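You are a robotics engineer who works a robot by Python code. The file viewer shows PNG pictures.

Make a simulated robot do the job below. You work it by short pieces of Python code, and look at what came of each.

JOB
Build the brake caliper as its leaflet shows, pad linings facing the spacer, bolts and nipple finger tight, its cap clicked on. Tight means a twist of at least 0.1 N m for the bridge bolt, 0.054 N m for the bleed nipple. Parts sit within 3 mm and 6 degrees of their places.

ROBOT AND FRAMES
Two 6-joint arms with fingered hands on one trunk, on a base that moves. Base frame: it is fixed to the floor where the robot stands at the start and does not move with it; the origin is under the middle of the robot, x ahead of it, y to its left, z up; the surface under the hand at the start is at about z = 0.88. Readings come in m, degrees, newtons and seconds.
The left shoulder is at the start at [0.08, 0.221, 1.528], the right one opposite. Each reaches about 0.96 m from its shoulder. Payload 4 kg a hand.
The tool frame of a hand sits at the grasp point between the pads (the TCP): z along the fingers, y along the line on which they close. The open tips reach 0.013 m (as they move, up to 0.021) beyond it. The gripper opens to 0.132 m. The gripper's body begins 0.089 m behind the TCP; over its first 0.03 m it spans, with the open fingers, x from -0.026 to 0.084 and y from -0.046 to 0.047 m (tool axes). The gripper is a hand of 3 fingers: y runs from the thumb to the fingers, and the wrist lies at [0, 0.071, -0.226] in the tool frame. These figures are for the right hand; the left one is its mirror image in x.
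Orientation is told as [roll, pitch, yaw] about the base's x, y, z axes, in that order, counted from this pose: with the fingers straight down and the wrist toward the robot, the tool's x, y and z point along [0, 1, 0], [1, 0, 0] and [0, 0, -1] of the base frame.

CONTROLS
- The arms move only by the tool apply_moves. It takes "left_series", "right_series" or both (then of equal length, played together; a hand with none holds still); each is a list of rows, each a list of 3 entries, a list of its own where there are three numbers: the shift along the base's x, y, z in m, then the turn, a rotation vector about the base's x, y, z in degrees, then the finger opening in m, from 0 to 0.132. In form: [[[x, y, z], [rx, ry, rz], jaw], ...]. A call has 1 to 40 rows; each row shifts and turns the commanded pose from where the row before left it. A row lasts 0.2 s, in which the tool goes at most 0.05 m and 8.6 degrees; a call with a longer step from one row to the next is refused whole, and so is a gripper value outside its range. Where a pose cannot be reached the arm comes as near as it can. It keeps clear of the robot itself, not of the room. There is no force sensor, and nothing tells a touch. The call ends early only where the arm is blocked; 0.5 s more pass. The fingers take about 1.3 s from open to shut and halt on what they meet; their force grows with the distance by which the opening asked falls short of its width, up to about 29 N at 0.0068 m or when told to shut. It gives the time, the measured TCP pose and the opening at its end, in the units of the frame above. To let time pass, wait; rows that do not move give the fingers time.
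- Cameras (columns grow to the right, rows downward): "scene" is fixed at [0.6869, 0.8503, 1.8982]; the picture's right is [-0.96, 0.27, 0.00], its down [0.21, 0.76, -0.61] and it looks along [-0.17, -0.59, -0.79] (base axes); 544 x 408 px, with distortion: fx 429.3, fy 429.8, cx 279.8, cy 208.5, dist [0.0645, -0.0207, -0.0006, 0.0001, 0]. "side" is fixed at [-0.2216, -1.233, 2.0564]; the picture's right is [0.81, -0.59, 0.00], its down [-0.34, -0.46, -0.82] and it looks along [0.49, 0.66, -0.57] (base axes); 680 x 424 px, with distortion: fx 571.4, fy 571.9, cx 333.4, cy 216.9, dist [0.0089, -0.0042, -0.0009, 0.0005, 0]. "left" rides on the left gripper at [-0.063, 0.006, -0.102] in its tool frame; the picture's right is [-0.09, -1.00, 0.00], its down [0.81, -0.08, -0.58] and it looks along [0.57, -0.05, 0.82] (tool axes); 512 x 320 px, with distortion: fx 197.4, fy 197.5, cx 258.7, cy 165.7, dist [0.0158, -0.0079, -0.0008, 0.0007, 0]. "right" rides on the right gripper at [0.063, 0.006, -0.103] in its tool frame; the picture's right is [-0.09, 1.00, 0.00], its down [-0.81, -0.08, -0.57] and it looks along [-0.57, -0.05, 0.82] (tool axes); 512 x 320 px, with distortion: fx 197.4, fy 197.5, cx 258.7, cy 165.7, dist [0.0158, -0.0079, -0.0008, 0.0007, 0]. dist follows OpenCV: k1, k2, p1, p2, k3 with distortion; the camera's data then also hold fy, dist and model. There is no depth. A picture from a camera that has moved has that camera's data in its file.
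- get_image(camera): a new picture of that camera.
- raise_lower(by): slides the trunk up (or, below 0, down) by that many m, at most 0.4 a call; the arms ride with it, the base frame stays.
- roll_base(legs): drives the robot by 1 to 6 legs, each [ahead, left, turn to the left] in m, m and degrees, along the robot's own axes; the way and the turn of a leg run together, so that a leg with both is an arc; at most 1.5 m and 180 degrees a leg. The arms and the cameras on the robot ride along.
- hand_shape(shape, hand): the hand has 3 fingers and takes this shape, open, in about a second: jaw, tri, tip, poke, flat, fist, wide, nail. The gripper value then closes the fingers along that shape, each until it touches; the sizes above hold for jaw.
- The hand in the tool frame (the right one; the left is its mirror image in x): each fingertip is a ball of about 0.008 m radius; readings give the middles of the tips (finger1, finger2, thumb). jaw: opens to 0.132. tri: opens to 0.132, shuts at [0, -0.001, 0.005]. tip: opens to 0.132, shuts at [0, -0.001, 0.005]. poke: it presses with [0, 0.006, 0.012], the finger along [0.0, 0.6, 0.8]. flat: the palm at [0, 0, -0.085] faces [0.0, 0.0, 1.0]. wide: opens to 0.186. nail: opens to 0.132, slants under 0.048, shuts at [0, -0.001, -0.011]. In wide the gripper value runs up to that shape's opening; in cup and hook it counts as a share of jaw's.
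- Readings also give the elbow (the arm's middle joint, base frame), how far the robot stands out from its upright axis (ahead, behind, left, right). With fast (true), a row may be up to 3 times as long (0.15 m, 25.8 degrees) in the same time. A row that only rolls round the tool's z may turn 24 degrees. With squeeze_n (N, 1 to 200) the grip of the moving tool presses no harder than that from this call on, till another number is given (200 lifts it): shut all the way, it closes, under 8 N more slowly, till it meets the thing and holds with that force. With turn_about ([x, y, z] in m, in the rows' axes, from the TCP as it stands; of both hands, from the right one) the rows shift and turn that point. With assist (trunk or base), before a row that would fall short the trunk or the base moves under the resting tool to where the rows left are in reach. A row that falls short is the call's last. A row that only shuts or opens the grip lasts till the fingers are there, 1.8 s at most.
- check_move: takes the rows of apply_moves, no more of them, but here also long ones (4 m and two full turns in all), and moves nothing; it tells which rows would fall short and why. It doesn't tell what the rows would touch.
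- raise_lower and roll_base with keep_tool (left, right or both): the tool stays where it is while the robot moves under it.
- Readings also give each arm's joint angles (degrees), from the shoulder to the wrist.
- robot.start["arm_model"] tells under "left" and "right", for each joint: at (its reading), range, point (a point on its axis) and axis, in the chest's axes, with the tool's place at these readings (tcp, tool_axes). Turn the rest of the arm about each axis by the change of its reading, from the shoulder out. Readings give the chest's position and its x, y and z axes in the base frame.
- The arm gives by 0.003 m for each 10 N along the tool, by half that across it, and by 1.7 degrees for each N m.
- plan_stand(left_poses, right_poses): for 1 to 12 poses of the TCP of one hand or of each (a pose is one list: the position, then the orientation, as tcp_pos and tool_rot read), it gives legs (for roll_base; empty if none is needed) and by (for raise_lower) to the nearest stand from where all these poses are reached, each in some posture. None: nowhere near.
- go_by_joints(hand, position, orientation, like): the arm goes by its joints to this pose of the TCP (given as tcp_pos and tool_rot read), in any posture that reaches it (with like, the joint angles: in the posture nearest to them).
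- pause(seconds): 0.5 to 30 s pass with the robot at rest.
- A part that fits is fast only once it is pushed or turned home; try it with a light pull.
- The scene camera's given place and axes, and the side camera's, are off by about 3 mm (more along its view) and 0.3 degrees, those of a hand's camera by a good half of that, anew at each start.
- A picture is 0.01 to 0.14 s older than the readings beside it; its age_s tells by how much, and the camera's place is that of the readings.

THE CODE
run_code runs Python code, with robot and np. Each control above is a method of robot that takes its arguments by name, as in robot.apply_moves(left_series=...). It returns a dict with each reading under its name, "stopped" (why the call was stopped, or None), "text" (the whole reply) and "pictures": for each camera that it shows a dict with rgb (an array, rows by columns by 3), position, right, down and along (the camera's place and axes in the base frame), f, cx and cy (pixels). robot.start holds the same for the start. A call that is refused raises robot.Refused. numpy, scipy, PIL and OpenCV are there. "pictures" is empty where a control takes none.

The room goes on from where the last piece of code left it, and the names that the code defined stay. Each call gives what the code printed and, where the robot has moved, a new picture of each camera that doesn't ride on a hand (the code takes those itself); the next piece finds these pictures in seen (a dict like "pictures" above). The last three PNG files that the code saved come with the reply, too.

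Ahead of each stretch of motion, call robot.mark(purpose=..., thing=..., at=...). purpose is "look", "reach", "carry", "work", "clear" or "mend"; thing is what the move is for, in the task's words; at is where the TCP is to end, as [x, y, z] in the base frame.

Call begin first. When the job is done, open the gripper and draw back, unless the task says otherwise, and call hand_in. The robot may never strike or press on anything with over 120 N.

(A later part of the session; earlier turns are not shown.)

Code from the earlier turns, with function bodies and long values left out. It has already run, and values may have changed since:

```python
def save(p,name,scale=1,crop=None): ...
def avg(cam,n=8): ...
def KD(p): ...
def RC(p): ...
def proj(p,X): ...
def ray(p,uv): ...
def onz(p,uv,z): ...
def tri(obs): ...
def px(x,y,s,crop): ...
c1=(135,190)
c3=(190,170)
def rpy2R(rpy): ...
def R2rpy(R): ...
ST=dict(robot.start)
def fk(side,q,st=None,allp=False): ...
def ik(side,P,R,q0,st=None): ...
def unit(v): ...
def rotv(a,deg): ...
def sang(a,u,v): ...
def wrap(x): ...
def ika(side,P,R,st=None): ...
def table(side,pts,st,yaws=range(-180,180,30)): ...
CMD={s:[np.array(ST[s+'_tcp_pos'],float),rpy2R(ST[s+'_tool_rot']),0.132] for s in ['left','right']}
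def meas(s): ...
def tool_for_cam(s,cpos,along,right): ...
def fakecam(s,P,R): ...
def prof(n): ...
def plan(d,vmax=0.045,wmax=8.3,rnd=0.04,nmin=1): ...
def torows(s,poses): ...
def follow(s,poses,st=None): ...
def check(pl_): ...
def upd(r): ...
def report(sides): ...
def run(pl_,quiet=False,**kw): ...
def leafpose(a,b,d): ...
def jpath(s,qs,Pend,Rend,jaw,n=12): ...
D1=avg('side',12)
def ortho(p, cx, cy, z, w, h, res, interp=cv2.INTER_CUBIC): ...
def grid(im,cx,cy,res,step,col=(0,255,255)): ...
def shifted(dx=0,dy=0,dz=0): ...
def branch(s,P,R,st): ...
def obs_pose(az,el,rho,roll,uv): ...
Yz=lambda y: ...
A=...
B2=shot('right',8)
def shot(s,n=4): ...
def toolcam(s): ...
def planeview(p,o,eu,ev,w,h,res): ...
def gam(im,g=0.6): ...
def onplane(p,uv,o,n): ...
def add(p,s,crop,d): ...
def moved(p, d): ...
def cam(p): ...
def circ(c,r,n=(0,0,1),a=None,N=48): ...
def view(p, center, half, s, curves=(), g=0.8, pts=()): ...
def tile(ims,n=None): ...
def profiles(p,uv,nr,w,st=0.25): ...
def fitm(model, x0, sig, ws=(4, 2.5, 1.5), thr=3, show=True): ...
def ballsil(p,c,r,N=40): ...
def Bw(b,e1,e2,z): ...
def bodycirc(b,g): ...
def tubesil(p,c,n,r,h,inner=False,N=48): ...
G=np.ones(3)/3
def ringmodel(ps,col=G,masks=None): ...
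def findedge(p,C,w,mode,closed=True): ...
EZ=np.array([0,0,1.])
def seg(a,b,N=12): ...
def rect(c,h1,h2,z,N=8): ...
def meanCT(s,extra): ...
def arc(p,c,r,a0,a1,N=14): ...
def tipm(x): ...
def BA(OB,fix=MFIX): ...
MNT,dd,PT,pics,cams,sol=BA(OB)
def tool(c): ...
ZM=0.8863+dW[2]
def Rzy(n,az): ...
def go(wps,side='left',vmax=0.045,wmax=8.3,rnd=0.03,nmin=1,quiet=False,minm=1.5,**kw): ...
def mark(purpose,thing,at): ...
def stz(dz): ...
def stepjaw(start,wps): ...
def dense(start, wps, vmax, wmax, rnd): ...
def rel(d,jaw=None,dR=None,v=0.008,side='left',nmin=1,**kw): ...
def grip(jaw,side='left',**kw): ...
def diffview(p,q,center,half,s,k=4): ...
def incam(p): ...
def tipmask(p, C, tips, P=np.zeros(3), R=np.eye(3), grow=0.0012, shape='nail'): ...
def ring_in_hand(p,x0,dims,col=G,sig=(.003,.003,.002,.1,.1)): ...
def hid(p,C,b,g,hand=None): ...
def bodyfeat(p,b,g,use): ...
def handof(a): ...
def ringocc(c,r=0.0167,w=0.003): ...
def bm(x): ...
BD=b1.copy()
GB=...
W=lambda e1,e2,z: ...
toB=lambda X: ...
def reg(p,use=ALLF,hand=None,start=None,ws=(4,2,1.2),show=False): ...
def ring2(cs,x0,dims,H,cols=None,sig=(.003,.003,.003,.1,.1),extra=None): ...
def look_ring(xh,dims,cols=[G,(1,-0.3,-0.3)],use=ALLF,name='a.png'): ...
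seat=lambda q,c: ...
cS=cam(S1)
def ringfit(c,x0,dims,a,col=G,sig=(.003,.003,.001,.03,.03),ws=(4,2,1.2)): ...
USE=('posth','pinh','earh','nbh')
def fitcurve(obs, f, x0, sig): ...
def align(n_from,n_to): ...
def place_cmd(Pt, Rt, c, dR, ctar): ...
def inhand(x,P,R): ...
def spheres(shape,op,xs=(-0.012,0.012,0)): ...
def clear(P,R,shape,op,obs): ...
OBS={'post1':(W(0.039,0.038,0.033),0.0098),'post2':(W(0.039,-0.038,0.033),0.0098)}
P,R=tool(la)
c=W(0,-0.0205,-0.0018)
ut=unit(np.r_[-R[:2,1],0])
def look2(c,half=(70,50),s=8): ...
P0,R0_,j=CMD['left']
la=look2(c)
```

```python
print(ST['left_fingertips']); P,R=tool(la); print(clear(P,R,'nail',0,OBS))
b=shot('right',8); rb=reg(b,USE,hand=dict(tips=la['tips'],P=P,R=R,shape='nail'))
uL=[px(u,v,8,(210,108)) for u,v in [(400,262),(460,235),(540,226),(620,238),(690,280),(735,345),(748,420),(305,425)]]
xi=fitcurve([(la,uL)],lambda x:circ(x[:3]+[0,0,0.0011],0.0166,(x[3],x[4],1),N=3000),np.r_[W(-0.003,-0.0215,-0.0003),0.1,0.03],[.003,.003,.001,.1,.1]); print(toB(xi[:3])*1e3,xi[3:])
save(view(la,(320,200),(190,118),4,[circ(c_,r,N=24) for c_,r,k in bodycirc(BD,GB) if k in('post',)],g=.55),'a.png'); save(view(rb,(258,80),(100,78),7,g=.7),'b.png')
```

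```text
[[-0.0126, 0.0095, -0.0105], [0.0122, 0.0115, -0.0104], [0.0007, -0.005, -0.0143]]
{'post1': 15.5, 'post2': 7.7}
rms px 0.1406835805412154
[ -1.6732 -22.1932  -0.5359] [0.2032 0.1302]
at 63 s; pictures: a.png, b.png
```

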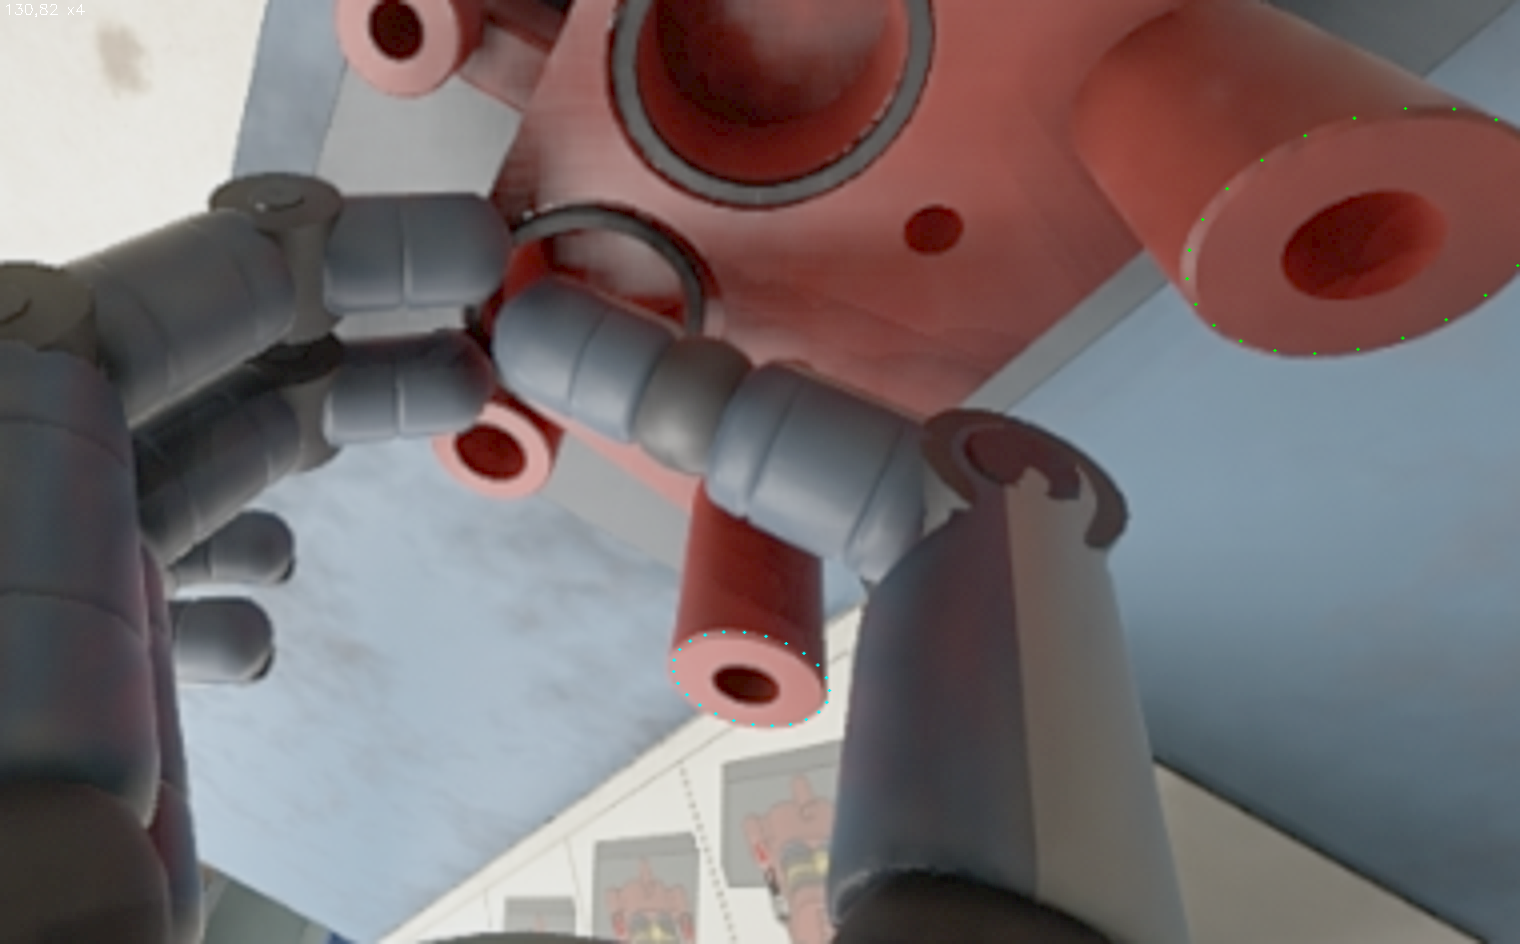

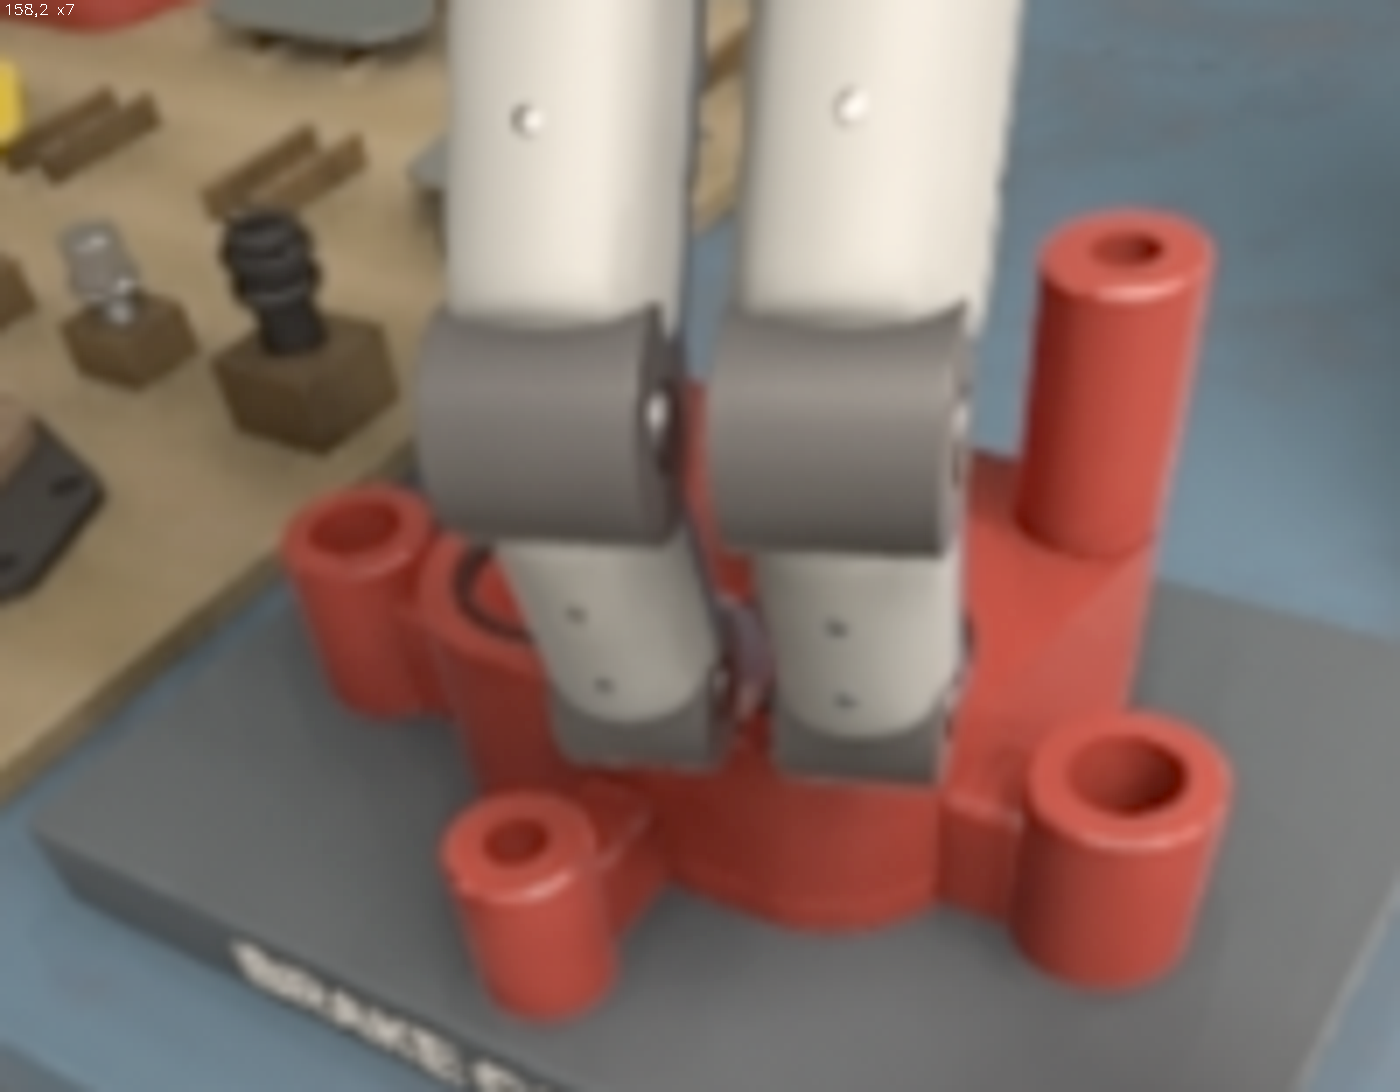

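```python
P0,R0_,j=CMD['left']
Q_=lambda s,z: P0+ut*(s+10.3)*1e-3+EZ*(z+1.6)*1e-3
mark('mend','piston seal',Q_(-29,2.8))
go([(Q_(-20,-1.6),R0_,0.006,0.004),(Q_(-27,8.5),R0_,0.006,0.007),(Q_(-41,8.5),R0_,0.006,0.007),(Q_(-41,5.5),R0_,0.006,0.004)],rnd=0.002)
la=look2(c)
```

```text
left pos [ 0.5561 -0.1013  0.9356] rot [1.1, -16.6, -152.8] err mm [-0.3  0.8  1. ] deg [0.  0.  0.3] open 0.0063 q [-38.1, 24.0, 0.0, 87.2, -21.2, -99.3, -119.9] t 65.3
tool [-38.373  -33.0736   6.2066] tips [array([-49.6408, -23.4201,  20.2993]), array([-41.2818, -46.3603,  19.6637]), array([-24.4374, -28.1635,  14.5601])]
at 65 s; pictures: scene, side, a.png
```

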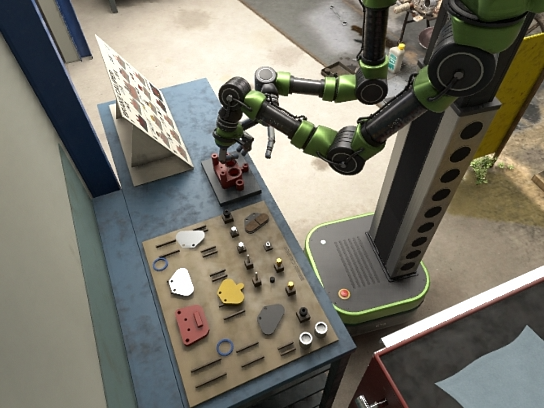

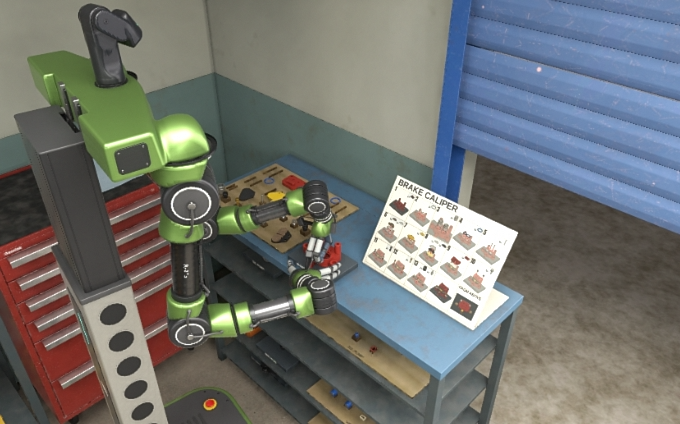

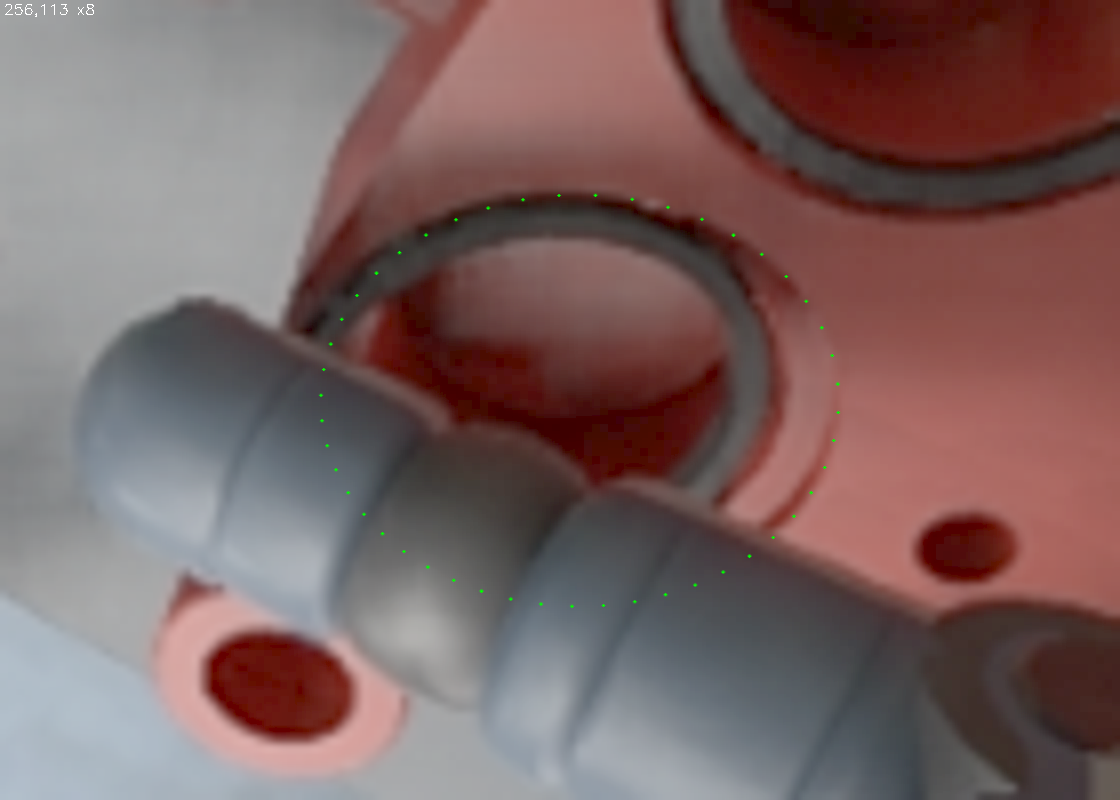

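```python
P1_=CMD['left'][0]
go([(P1_-ut*0.0015-EZ*0.0038,R0_,0.006,0.002),(P1_+ut*0.0085-EZ*0.0038,R0_,0.006,0.002)],rnd=0.001)
la=look2(c)
```

```text
left pos [ 0.5638 -0.0982  0.9312] rot [1.1, -16.6, -152.8] err mm [-0.1  0.   0.4] deg [0.  0.  0.3] open 0.0063 q [-37.2, 24.4, 0.0, 86.0, -20.9, -98.2, -120.3] t 67.4
tool [-30.5054 -30.1846   2.4404] tips [array([-41.7827, -20.515 ,  16.5146]), array([-33.4569, -43.4677,  15.8917]), array([-16.5767, -25.2958,  10.8178])]
at 67 s; pictures: scene, side, a.png
```

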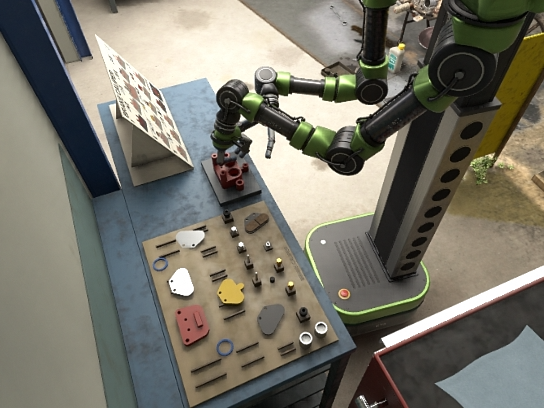

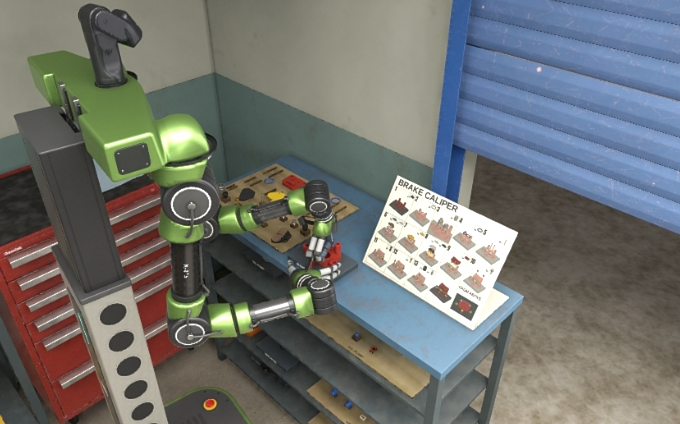

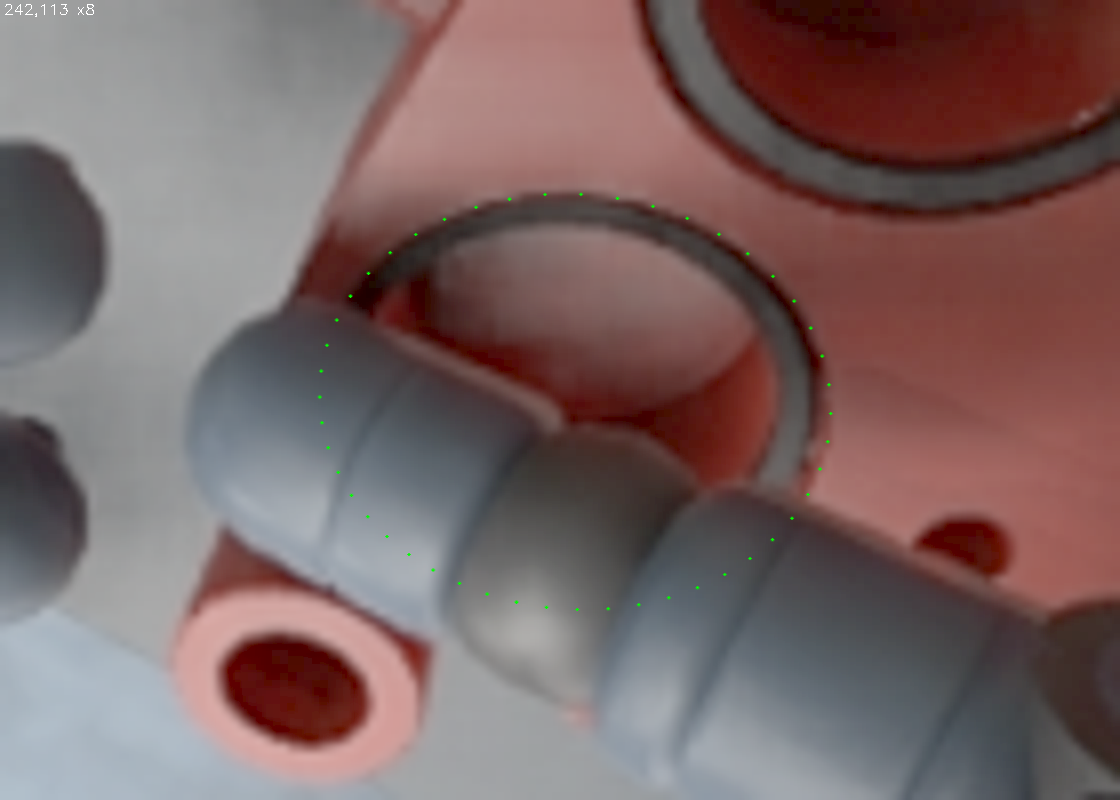

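```python
cD=cam(D1)
for nm,u,v in [('pist1',(930,690),(157,150)),('pist2',(853,741),(216,112)),('bush2',(843,597),(247,157)),('bush1',(457,108),None),('gp1',(720,350),(423,262)),('gp2',(779,469),(331,205)),('cap',(686,442),None)]:
    if v: X,e=tri([(cS,px(*u,5,c1)),(cD,px(*v,7,c3))]); PT[nm]=X; print(nm,X,e)
X,e=tri([(cS,px(457,108,5,c1)),(cam(B2),px(589,104,3,(0,0))),(cam(A),px(453,318,2,(0,0)))]); PT['bush1']=X; print(X,e)
X,e=tri([(cS,px(686,442,5,c1)),(cam(B2),px(277,114,3,(0,0)))]); PT['cap']=X; print(X,e)
Ph=np.r_[PT['pist1'][:2]+[0.004,-0.004],0.965]
mark('reach','piston',PT['pist1'])
P0=CMD['left'][0]
go([(P0+[-0.005,0,0.05],rotv(EZ,0)@Rzy([0.1,0.05,1],207),0.006,0.025),(np.array([0.54,0.2,1.0]),Yz(-135),0.04),(Ph+[0.005,-0.04,0.02],Yz(-105),0.04),(Ph,Yz(-100),0.04,0.03)],rnd=0.03)
upd(robot.hand_shape(shape='jaw',hand='left')); CMD['left'][2]=ST['left_opening']; print(ST['left_opening'],ST['left_fingertips'])
a=shot('left',6); ca=cam(a); b=shot('right',8); rb=reg(b,USE); print(rb['corr']*1e3)
save(view(ca,(256,130),(250,125),3,g=.7),'a.png')
save(view(rb,(258,85),(70,50),10,seat(rb,W(0,0.0205,-0.0018))[1:]+seat(rb,W(0,-0.0205,-0.0018))[1:]),'b.png')
RBF=rb
```

```text
pist1 [0.486  0.4901 0.9148] [array([0.2, 0. ]), array([ 0.1, -0. ])]
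pist2 [0.5287 0.5044 0.9158] [array([0.3, 0. ]), array([ 0.2, -0. ])]
bush2 [0.5139 0.4389 0.9259] [array([0.1, 0. ]), array([ 0.1, -0. ])]
gp1 [0.5359 0.292  0.9297] [array([-0.1, -0. ]), array([-0.1,  0. ])]
gp2 [0.5249 0.3665 0.9294] [array([0.2, 0. ]), array([ 0.1, -0. ])]
[0.6369 0.0957 0.9237] [array([0.2, 0.3]), array([-0.6,  0.7]), array([0.3, 1.2])]
[0.5631 0.3234 0.8994] [array([-0.1,  0. ]), array([-0.1,  0. ])]
left pos [0.4882 0.4836 0.9666] rot [0.0, 0.4, -99.9] err mm [-1.8 -2.5  1.6] deg [ 0.4 -0.1  0.1] open 0.0398 q [29.9, 5.9, 0.0, 116.0, -29.8, -92.9, -139.1] t 72.3
0.1316 [[-0.012, 0.0734, 0.0065], [0.0124, 0.0729, 0.0049], [0.0003, -0.0728, 0.0049]]
[ 0.578   0.3356 -0.2438  2.1489 -1.178  -1.4402]
at 73 s; pictures: scene, side, a.png, b.png
```

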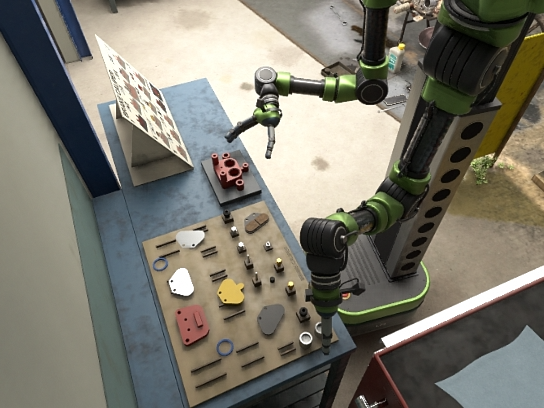

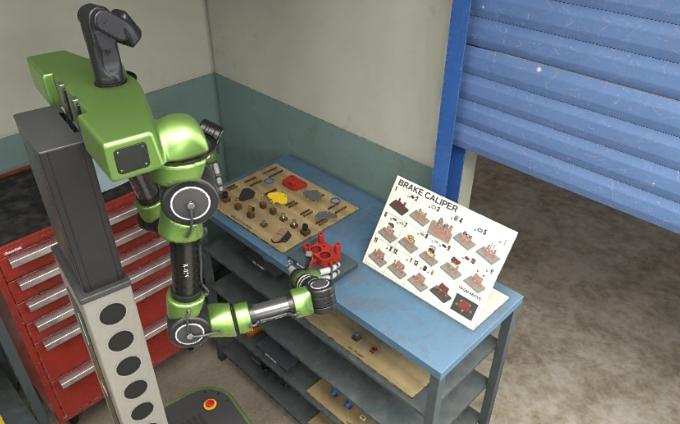

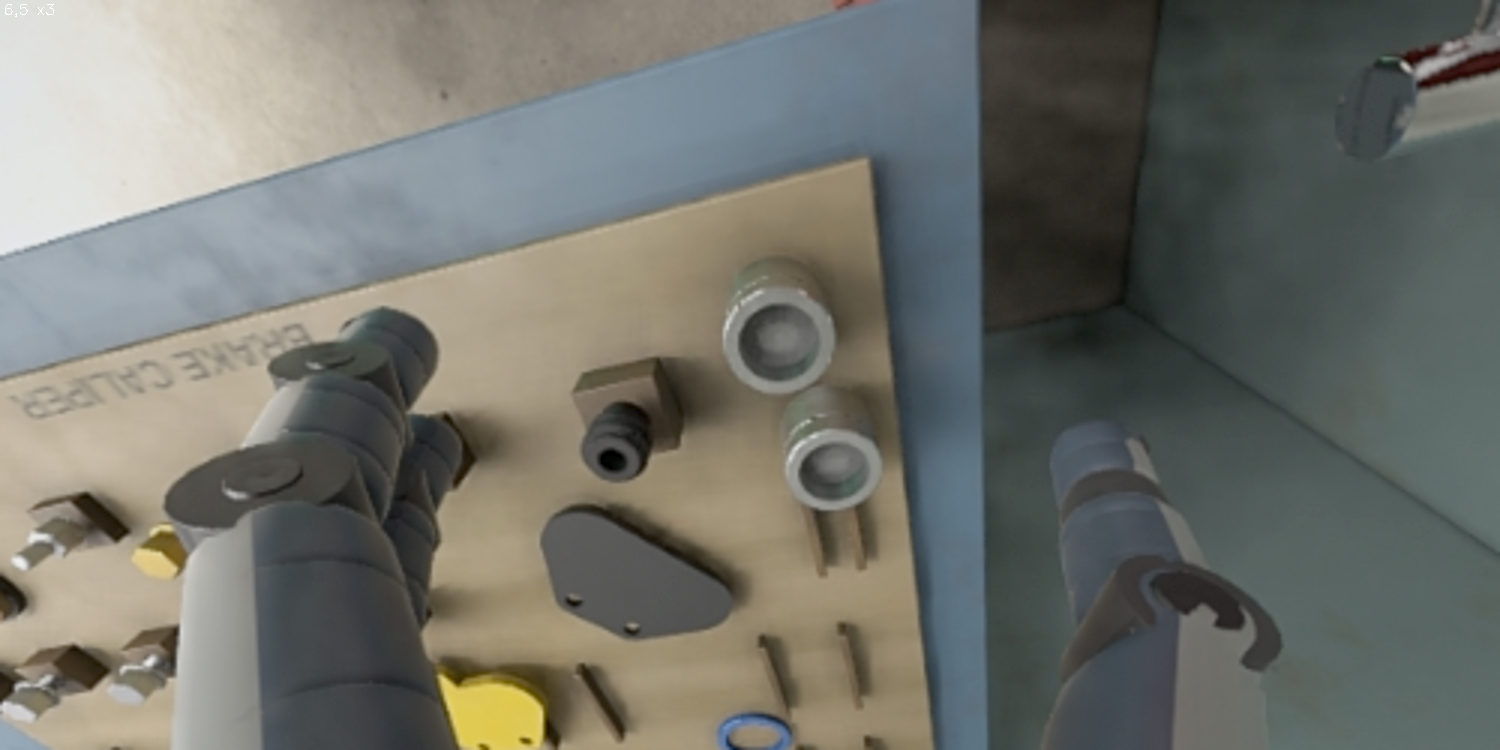

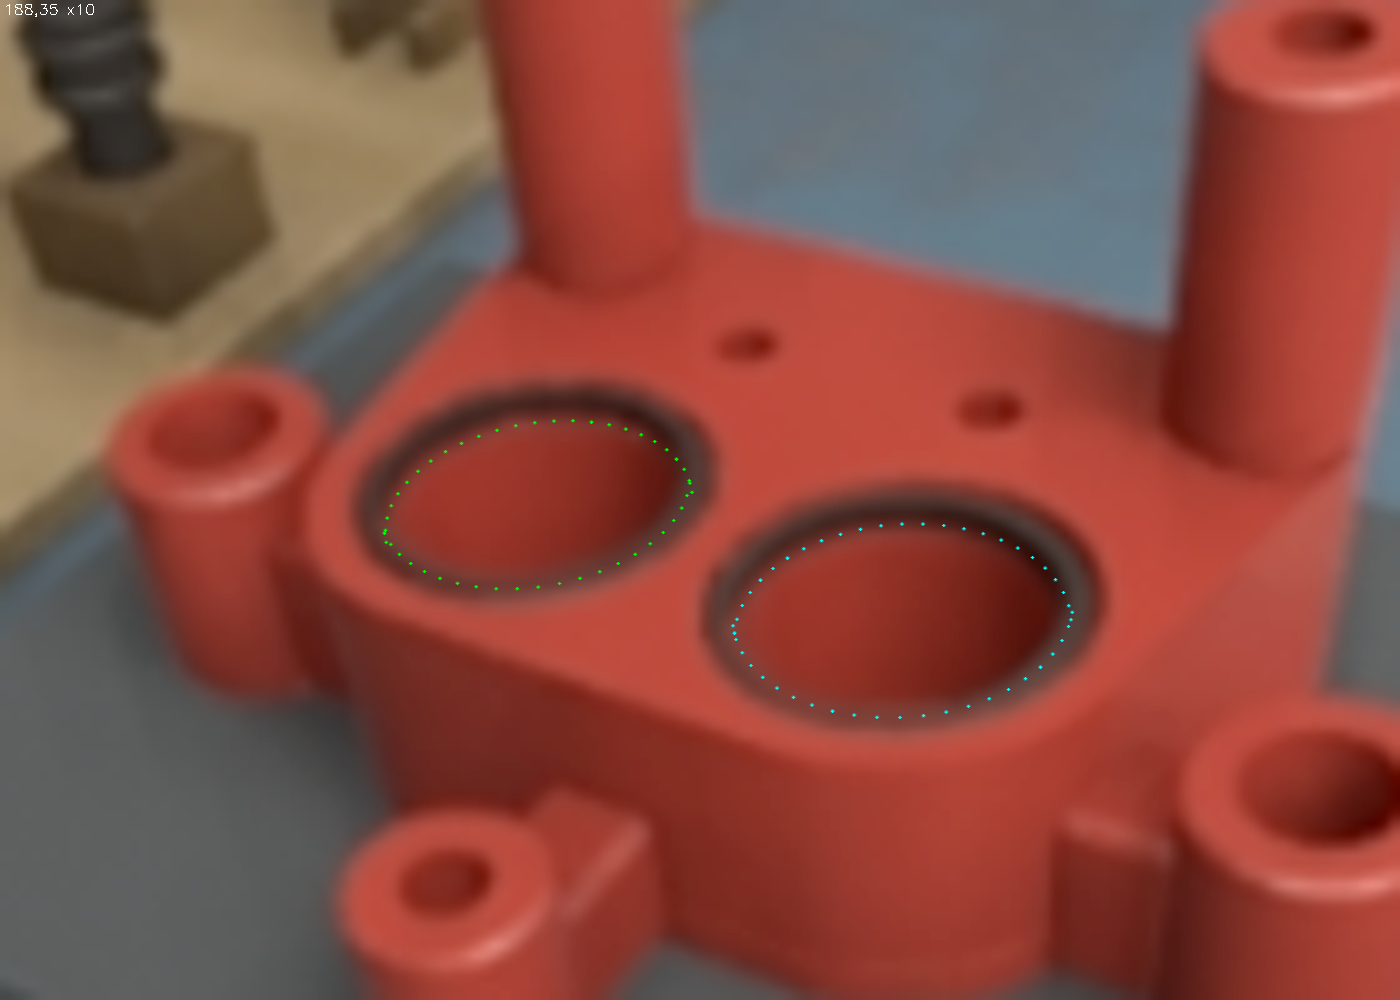

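```python
def cylside(p,c0,c1,r,t0=0.0,t1=1.0,N=10):
    # the two outline lines of a cylinder from c0 to c1
    ax=unit(c1-c0); o=[]
    v=p['position']-c0; v=v-ax*(v@ax); L=np.linalg.norm(v); v=v/L; w=np.cross(ax,v); ca_=r/L; sa=np.sqrt(1-ca_*ca_)
    for sg in (1,-1): o.append(seg(c0+(c1-c0)*t0,c0+(c1-c0)*t1,N)+r*(ca_*v+sg*sa*w))
    return o
def pm(x):
    o=[]
    for k in (0,1):
        c=np.r_[x[2*k:2*k+2],x[4]]; C=circ(c,x[5]); far=((C-c)[:,:2]@unit((c-ca['position'])[:2]))>-0.004
        o+=[(ca,C,'any',True,far),(ca,circ(c,x[6]),G,True,None)]
        Cb=circ(np.r_[c[:2],ZM+0.001],x[5]); o+=[(ca,Cb,'any',True,(((Cb-c)[:,:2]@unit((c-ca['position'])[:2]))<-0.003)&(k==0))]
    return o
c1p=onz(ca,px(779,340,3,(6,5)),0.9153)[0]; c2p=onz(ca,px(832,468,3,(6,5)),0.9153)[0]
x,E=fitm(pm,np.r_[c1p[:2],c2p[:2],0.9153,0.0147,0.0108],[.002]*4+[.001,.001,.001],ws=(3,2,1.2)); print(x,tool(ca)[0])
PIS=x
print('bush2',onz(ca,px(613,458,3,(6,5)),0.925),'pad2 holes',onz(ca,[px(573,600,3,(6,5)),px(632,629,3,(6,5))],ZM+0.009))
save(view(ca,(262,135),(75,50),10,[k[1][k[4]] if k[4] is not None else k[1] for k in pm(x) if k[4] is None or k[4].any()],g=.8),'a.png')
OBM={'pist2':(np.r_[x[2:4],x[4]],0.0147),'bush2':(np.r_[PT['bush2'][:2],0.926],0.0085),'stand':(np.r_[PT['bush2'][:2],0.905],0.018)}
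for y in (-80,-90,-100,-110,-120): print(y,clear(np.r_[x[:2],x[4]+0.001],Yz(y),'jaw',0.042,OBM),branch('left',np.r_[x[:2],x[4]],Yz(y),ST)[0])
```

```text
n 168 median px 0.07 sd [0.0004 0.0001 0.0007 0.0002 0.0011 0.0002 0.0001]
[0.4835 0.4899 0.5258 0.504  0.9202 0.0144 0.0108] [0.4868 0.4847 0.9659]
bush2 [[0.5121 0.44   0.925 ]] pad2 holes [[0.5971 0.3983 0.8964]
 [0.6168 0.4189 0.8964]]
-80 {'pist2': 25.2, 'bush2': 8.6, 'stand': 7.0} 18.907550266049284
-90 {'pist2': 21.5, 'bush2': 9.7, 'stand': 7.4} 24.347343538320345
-100 {'pist2': 16.5, 'bush2': 12.8, 'stand': 9.3} 29.367880229008804
-110 {'pist2': 11.2, 'bush2': 17.2, 'stand': 12.4} 26.22226694744498
-120 {'pist2': 5.8, 'bush2': 22.5, 'stand': 16.5} 16.07605513378084
at 73 s; pictures: a.png
```

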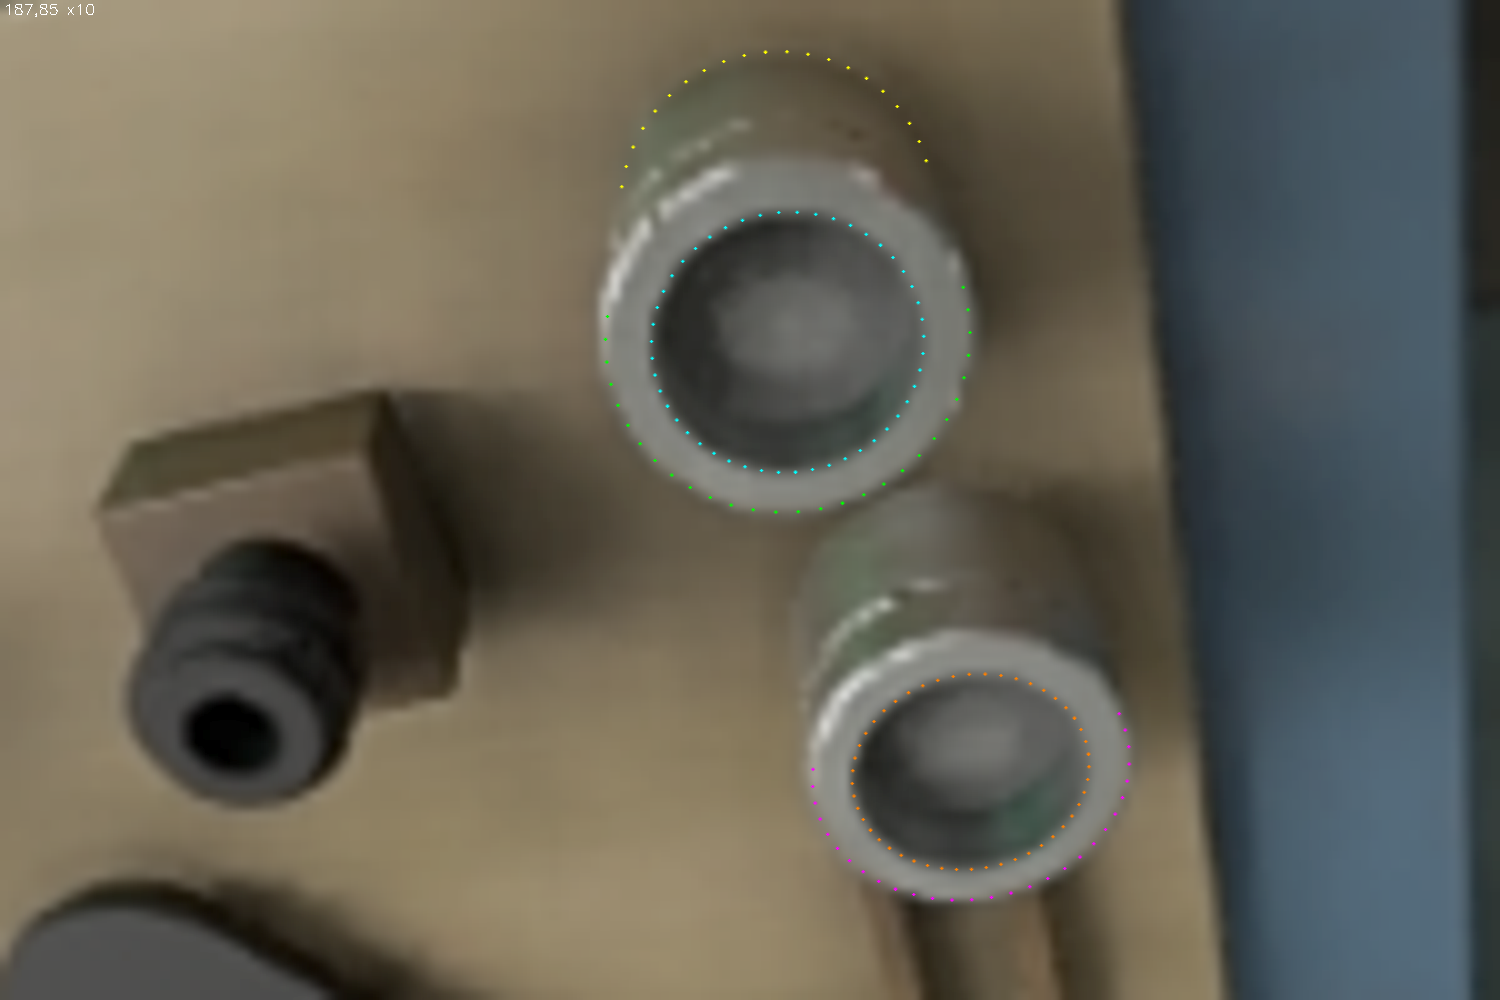

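```python
ca1=ca
c1p=onz(ca,proj(ca,np.r_[PIS[:2],PIS[4]]),0.917)[0]; c2p=onz(ca,proj(ca,np.r_[PIS[2:4],PIS[4]]),0.917)[0]
P,R=tool(ca); Rg=Yz(-103)
Pg=c1p-Rg@np.array([0,0.002,0.001])
mark('reach','piston',Pg)
go([(CMD['left'][0]+(Pg-P)+[0,0,0.017],Rg,0.046,0.01)],nmin=5)
a=shot('left',6); ca=cam(a)
def rim(q,c,ro,ri,a=None,n=EZ):
    C=circ(c,ro,n); far=((C-c)[:,:2]@unit((c-q['position'])[:2]))>-0.004; Ci=circ(c,ri,n); m1=m2=True
    if a is not None: P,R=tool(q); m1=tipmask(q,C,a['tips'],P,R,shape=a['shape']); m2=tipmask(q,Ci,a['tips'],P,R,shape=a['shape'])
    return [(q,C,'any',True,far&m1),(q,Ci,G,True,np.ones(len(Ci),bool)&m2)]
def pm(x):
    o=[]
    for q,aa in ((ca1,None),(ca,a)):
        for k in (0,1): o+=rim(q,np.r_[x[2*k:2*k+2],x[4]],x[5],x[6],aa)
    return o
x,E=fitm(pm,np.r_[c1p[:2],c2p[:2],0.917,0.0147,0.011],[.002]*4+[.003,.001,.001],ws=(4,2,1.2)); print(x)
P,R=tool(ca); print('in tool',R.T@(np.r_[x[:2],x[4]]-P),a['tips'])
save(view(ca,(262,150),(110,70),7,[k[1][k[4]] for k in pm(x)[4:] if k[4].any()],g=.8),'a.png')
```

```text
left pos [0.488  0.4939 0.9355] rot [0.1, -0.1, -102.6] err mm [-0.5  0.6  1.4] deg [-0.1 -0.1  0.4] open 0.0493 q [31.5, 4.3, 0.0, 112.6, -27.3, -86.9, -140.1] t 74.7
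n 208 median px 0.11 sd [0.0006 0.0001 0.001  0.0002 0.0014 0.0002 0.0001]
[0.485  0.4899 0.5285 0.5044 0.9164 0.0148 0.011 ]
in tool [-0.0025  0.0032  0.021 ] [[-0.0118, 0.0334, 0.0061], [0.0117, 0.0328, 0.0058], [-0.0005, -0.0355, 0.0046]]
at 75 s; pictures: scene, side, a.png
```

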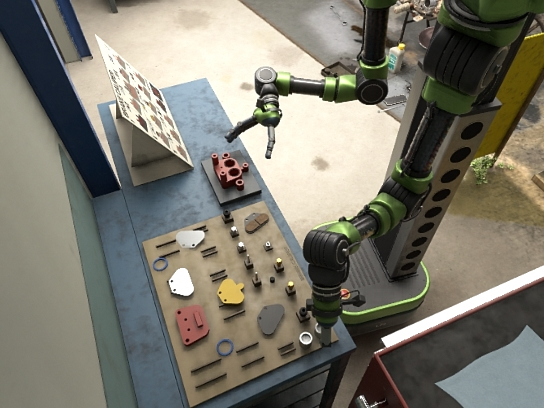

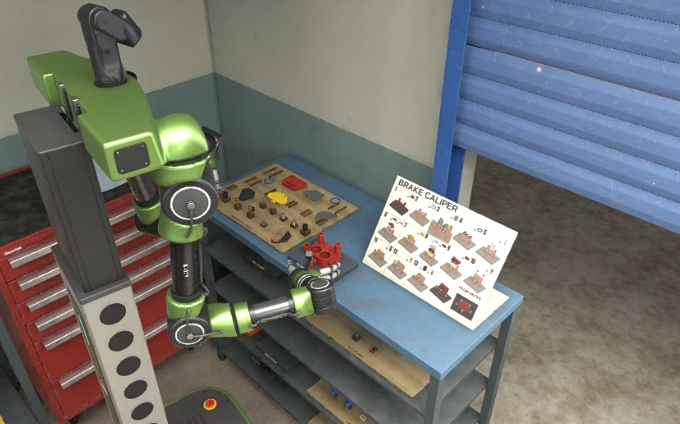

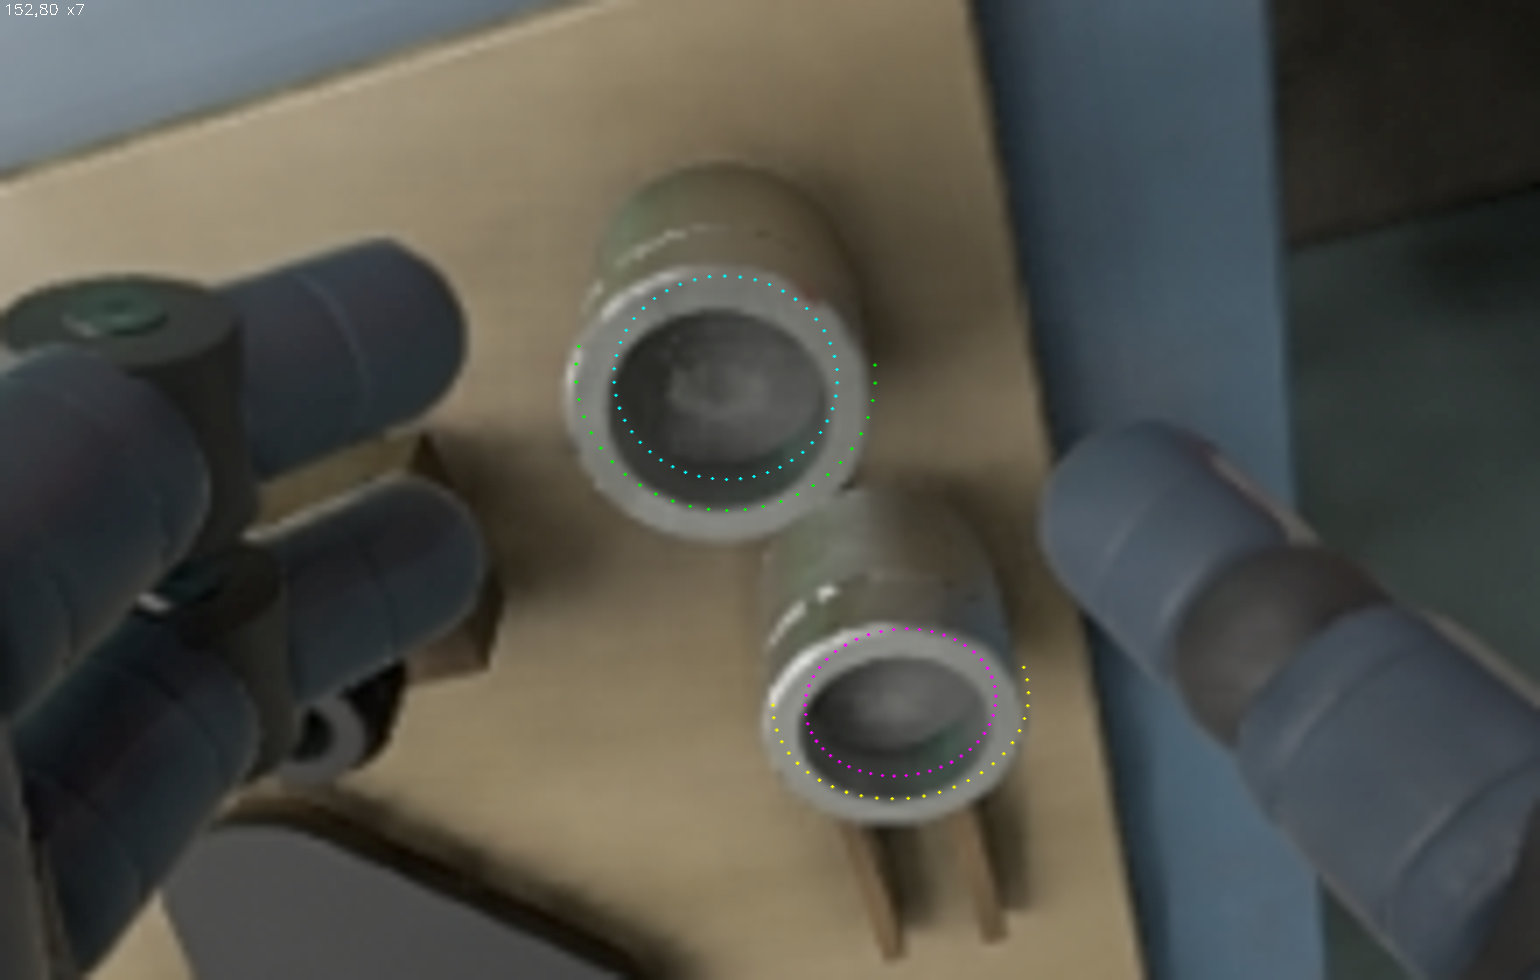

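```python
def shiftcam(p,d): q=dict(p); q['position']=np.array(p['position'])+d; return q
def pm(x):
    o=[]
    for q,aa in ((shiftcam(ca1,x[7:10]),None),(shiftcam(ca,x[10:13]),a)):
        for k in (0,1): o+=rim(q,np.r_[x[2*k:2*k+2],x[4]],x[5],x[6],aa)
    return o
x0=np.r_[x,0,0,0,-0.0015,0,-0.002]
x,E=fitm(pm,x0,[.002]*4+[.001,.0002,.001]+[.0015]*6,ws=(3,2,1.2)); print(x)
PIS=x; cq=shiftcam(ca,x[10:13]); P,R=tool(cq); pt=R.T@(np.r_[x[:2],x[4]]-P); print('in tool',pt,P)
save(view(cq,(262,150),(70,60),7,[k[1][k[4]] for k in pm(x)[4:] if k[4].any()],g=.8),'a.png')
```

```text
n 303 median px 0.08 sd [0.0019 0.0019 0.0022 0.0019 0.0018 0.0002 0.0002 0.002  0.0019 0.0021 0.002  0.0019 0.0018]
[ 0.4853  0.4896  0.5287  0.5041  0.9164  0.0148  0.011   0.0003 -0.0003 -0.0001 -0.0022  0.0008 -0.0018]
in tool [0.0001 0.0037 0.0192] [0.486  0.4933 0.9355]
at 75 s; pictures: a.png
```

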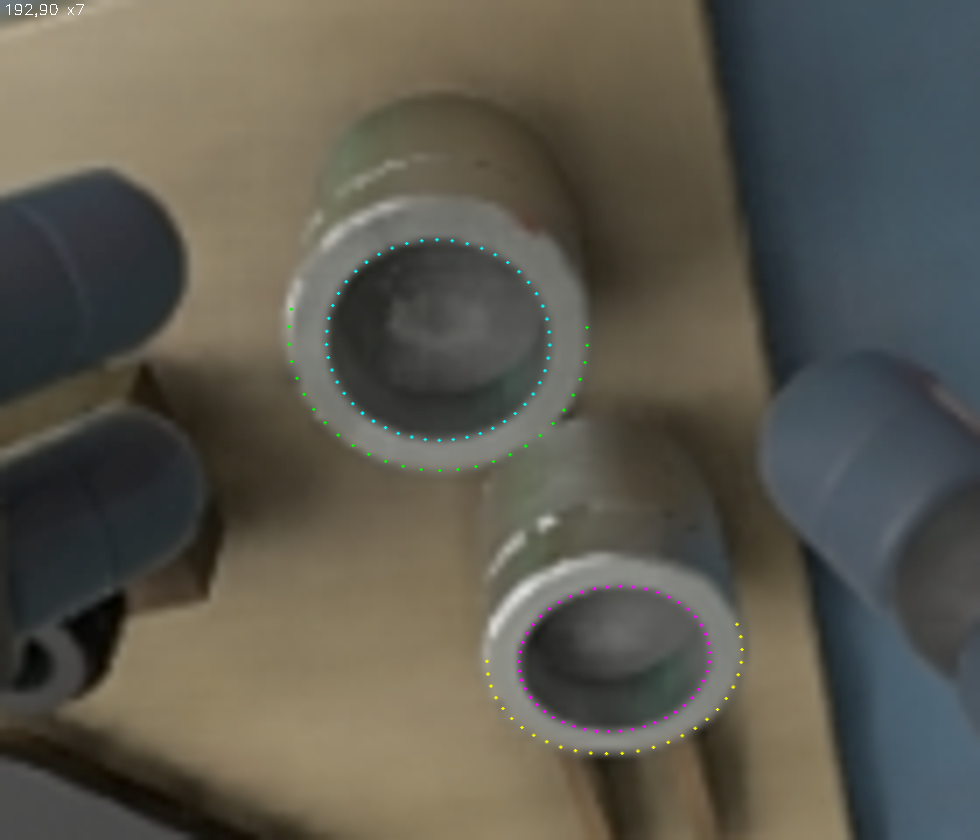

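```python
rel(R@(pt-np.array([0,0.0015,0.0005])),v=0.008)
grip(0.0,squeeze_n=16)
a1=shot('left',6)
def pist_in_hand(p,x0,sig=(.003,.003,.002,.05,.05)):
    q=incam(p)
    def m(x):
        n=(x[3],x[4],-1); c=x[:3]; C=circ(c,0.0148,n); far=((C-c)[:,:2]@unit((c-q['position'])[:2]))>-0.004; Ci=circ(c,0.011,n)
        return [(q,C,'any',True,far&tipmask(q,C,p['tips'],shape='jaw')),(q,Ci,G,True,tipmask(q,Ci,p['tips'],shape='jaw'))]
    x,E=fitm(m,x0,sig,ws=(4,2,1.2)); return x,m
xh,m=pist_in_hand(a1,[0,0.0015,0.0005,0,0]); print(xh)
mark('carry','piston',W(0,0.0205,0.01))
rel([0,0,0.04],v=0.015)
a2=shot('left',6); xh,m=pist_in_hand(a2,xh); print(xh,a2['tips'])
save(tile([view(incam(p),(262,160),(70,60),6,[k[1][k[4]] for k in m(xh)],g=.8) for p in(a1,a2)]),'a.png')
for y in (-170,-180,-186,-192):
    Pp=W(0,0.0205,0.011)-Yz(y)@xh[:3]; print(y,clear(Pp,Yz(y),'jaw',0.027,OBS),clear(Pp,Yz(y),'jaw',0.036,OBS))
```

```text
left pos [0.4873 0.4892 0.9174] rot [0.1, -0.1, -102.6] err mm [-0.9 -1.9  2. ] deg [-0.1 -0.1  0.4] open 0.0458 q [31.3, 3.0, 0.0, 110.9, -27.6, -84.4, -138.5] t 76.0
opening 0.0235 [[-0.0117, 0.0185, 0.0053], [0.0124, 0.0174, 0.0057], [-0.0003, -0.0179, 0.0034]] [0.4874, 0.4892, 0.9174] t 77.8
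n 44 median px 0.11 sd [0.0017 0.0003 0.0029 0.0496 0.0356]
[ 0.0007  0.0027 -0.0011  0.0239  0.035 ]
left pos [0.4871 0.4905 0.9557] rot [0.2, 0.0, -102.6] err mm [-1.1 -0.6  0.3] deg [-0.  -0.2  0.4] open 0.0235 q [31.2, 5.3, 0.0, 115.2, -27.5, -90.1, -141.4] t 79.1
n 42 median px 0.08 sd [0.0012 0.0002 0.0019 0.038  0.0323]
[ 0.0004  0.0027 -0.0016  0.0324  0.0443] [[-0.0117, 0.0185, 0.0053], [0.0124, 0.0174, 0.0057], [-0.0003, -0.0179, 0.0034]]
-170 {'post1': -4.1, 'post2': 39.2} {'post1': -4.5, 'post2': 39.3}
-180 {'post1': 2.0, 'post2': 32.7} {'post1': 2.2, 'post2': 32.5}
-186 {'post1': 5.8, 'post2': 28.8} {'post1': 6.1, 'post2': 28.3}
-192 {'post1': 9.4, 'post2': 25.2} {'post1': 9.9, 'post2': 24.3}
at 79 s; pictures: scene, side, a.png
```

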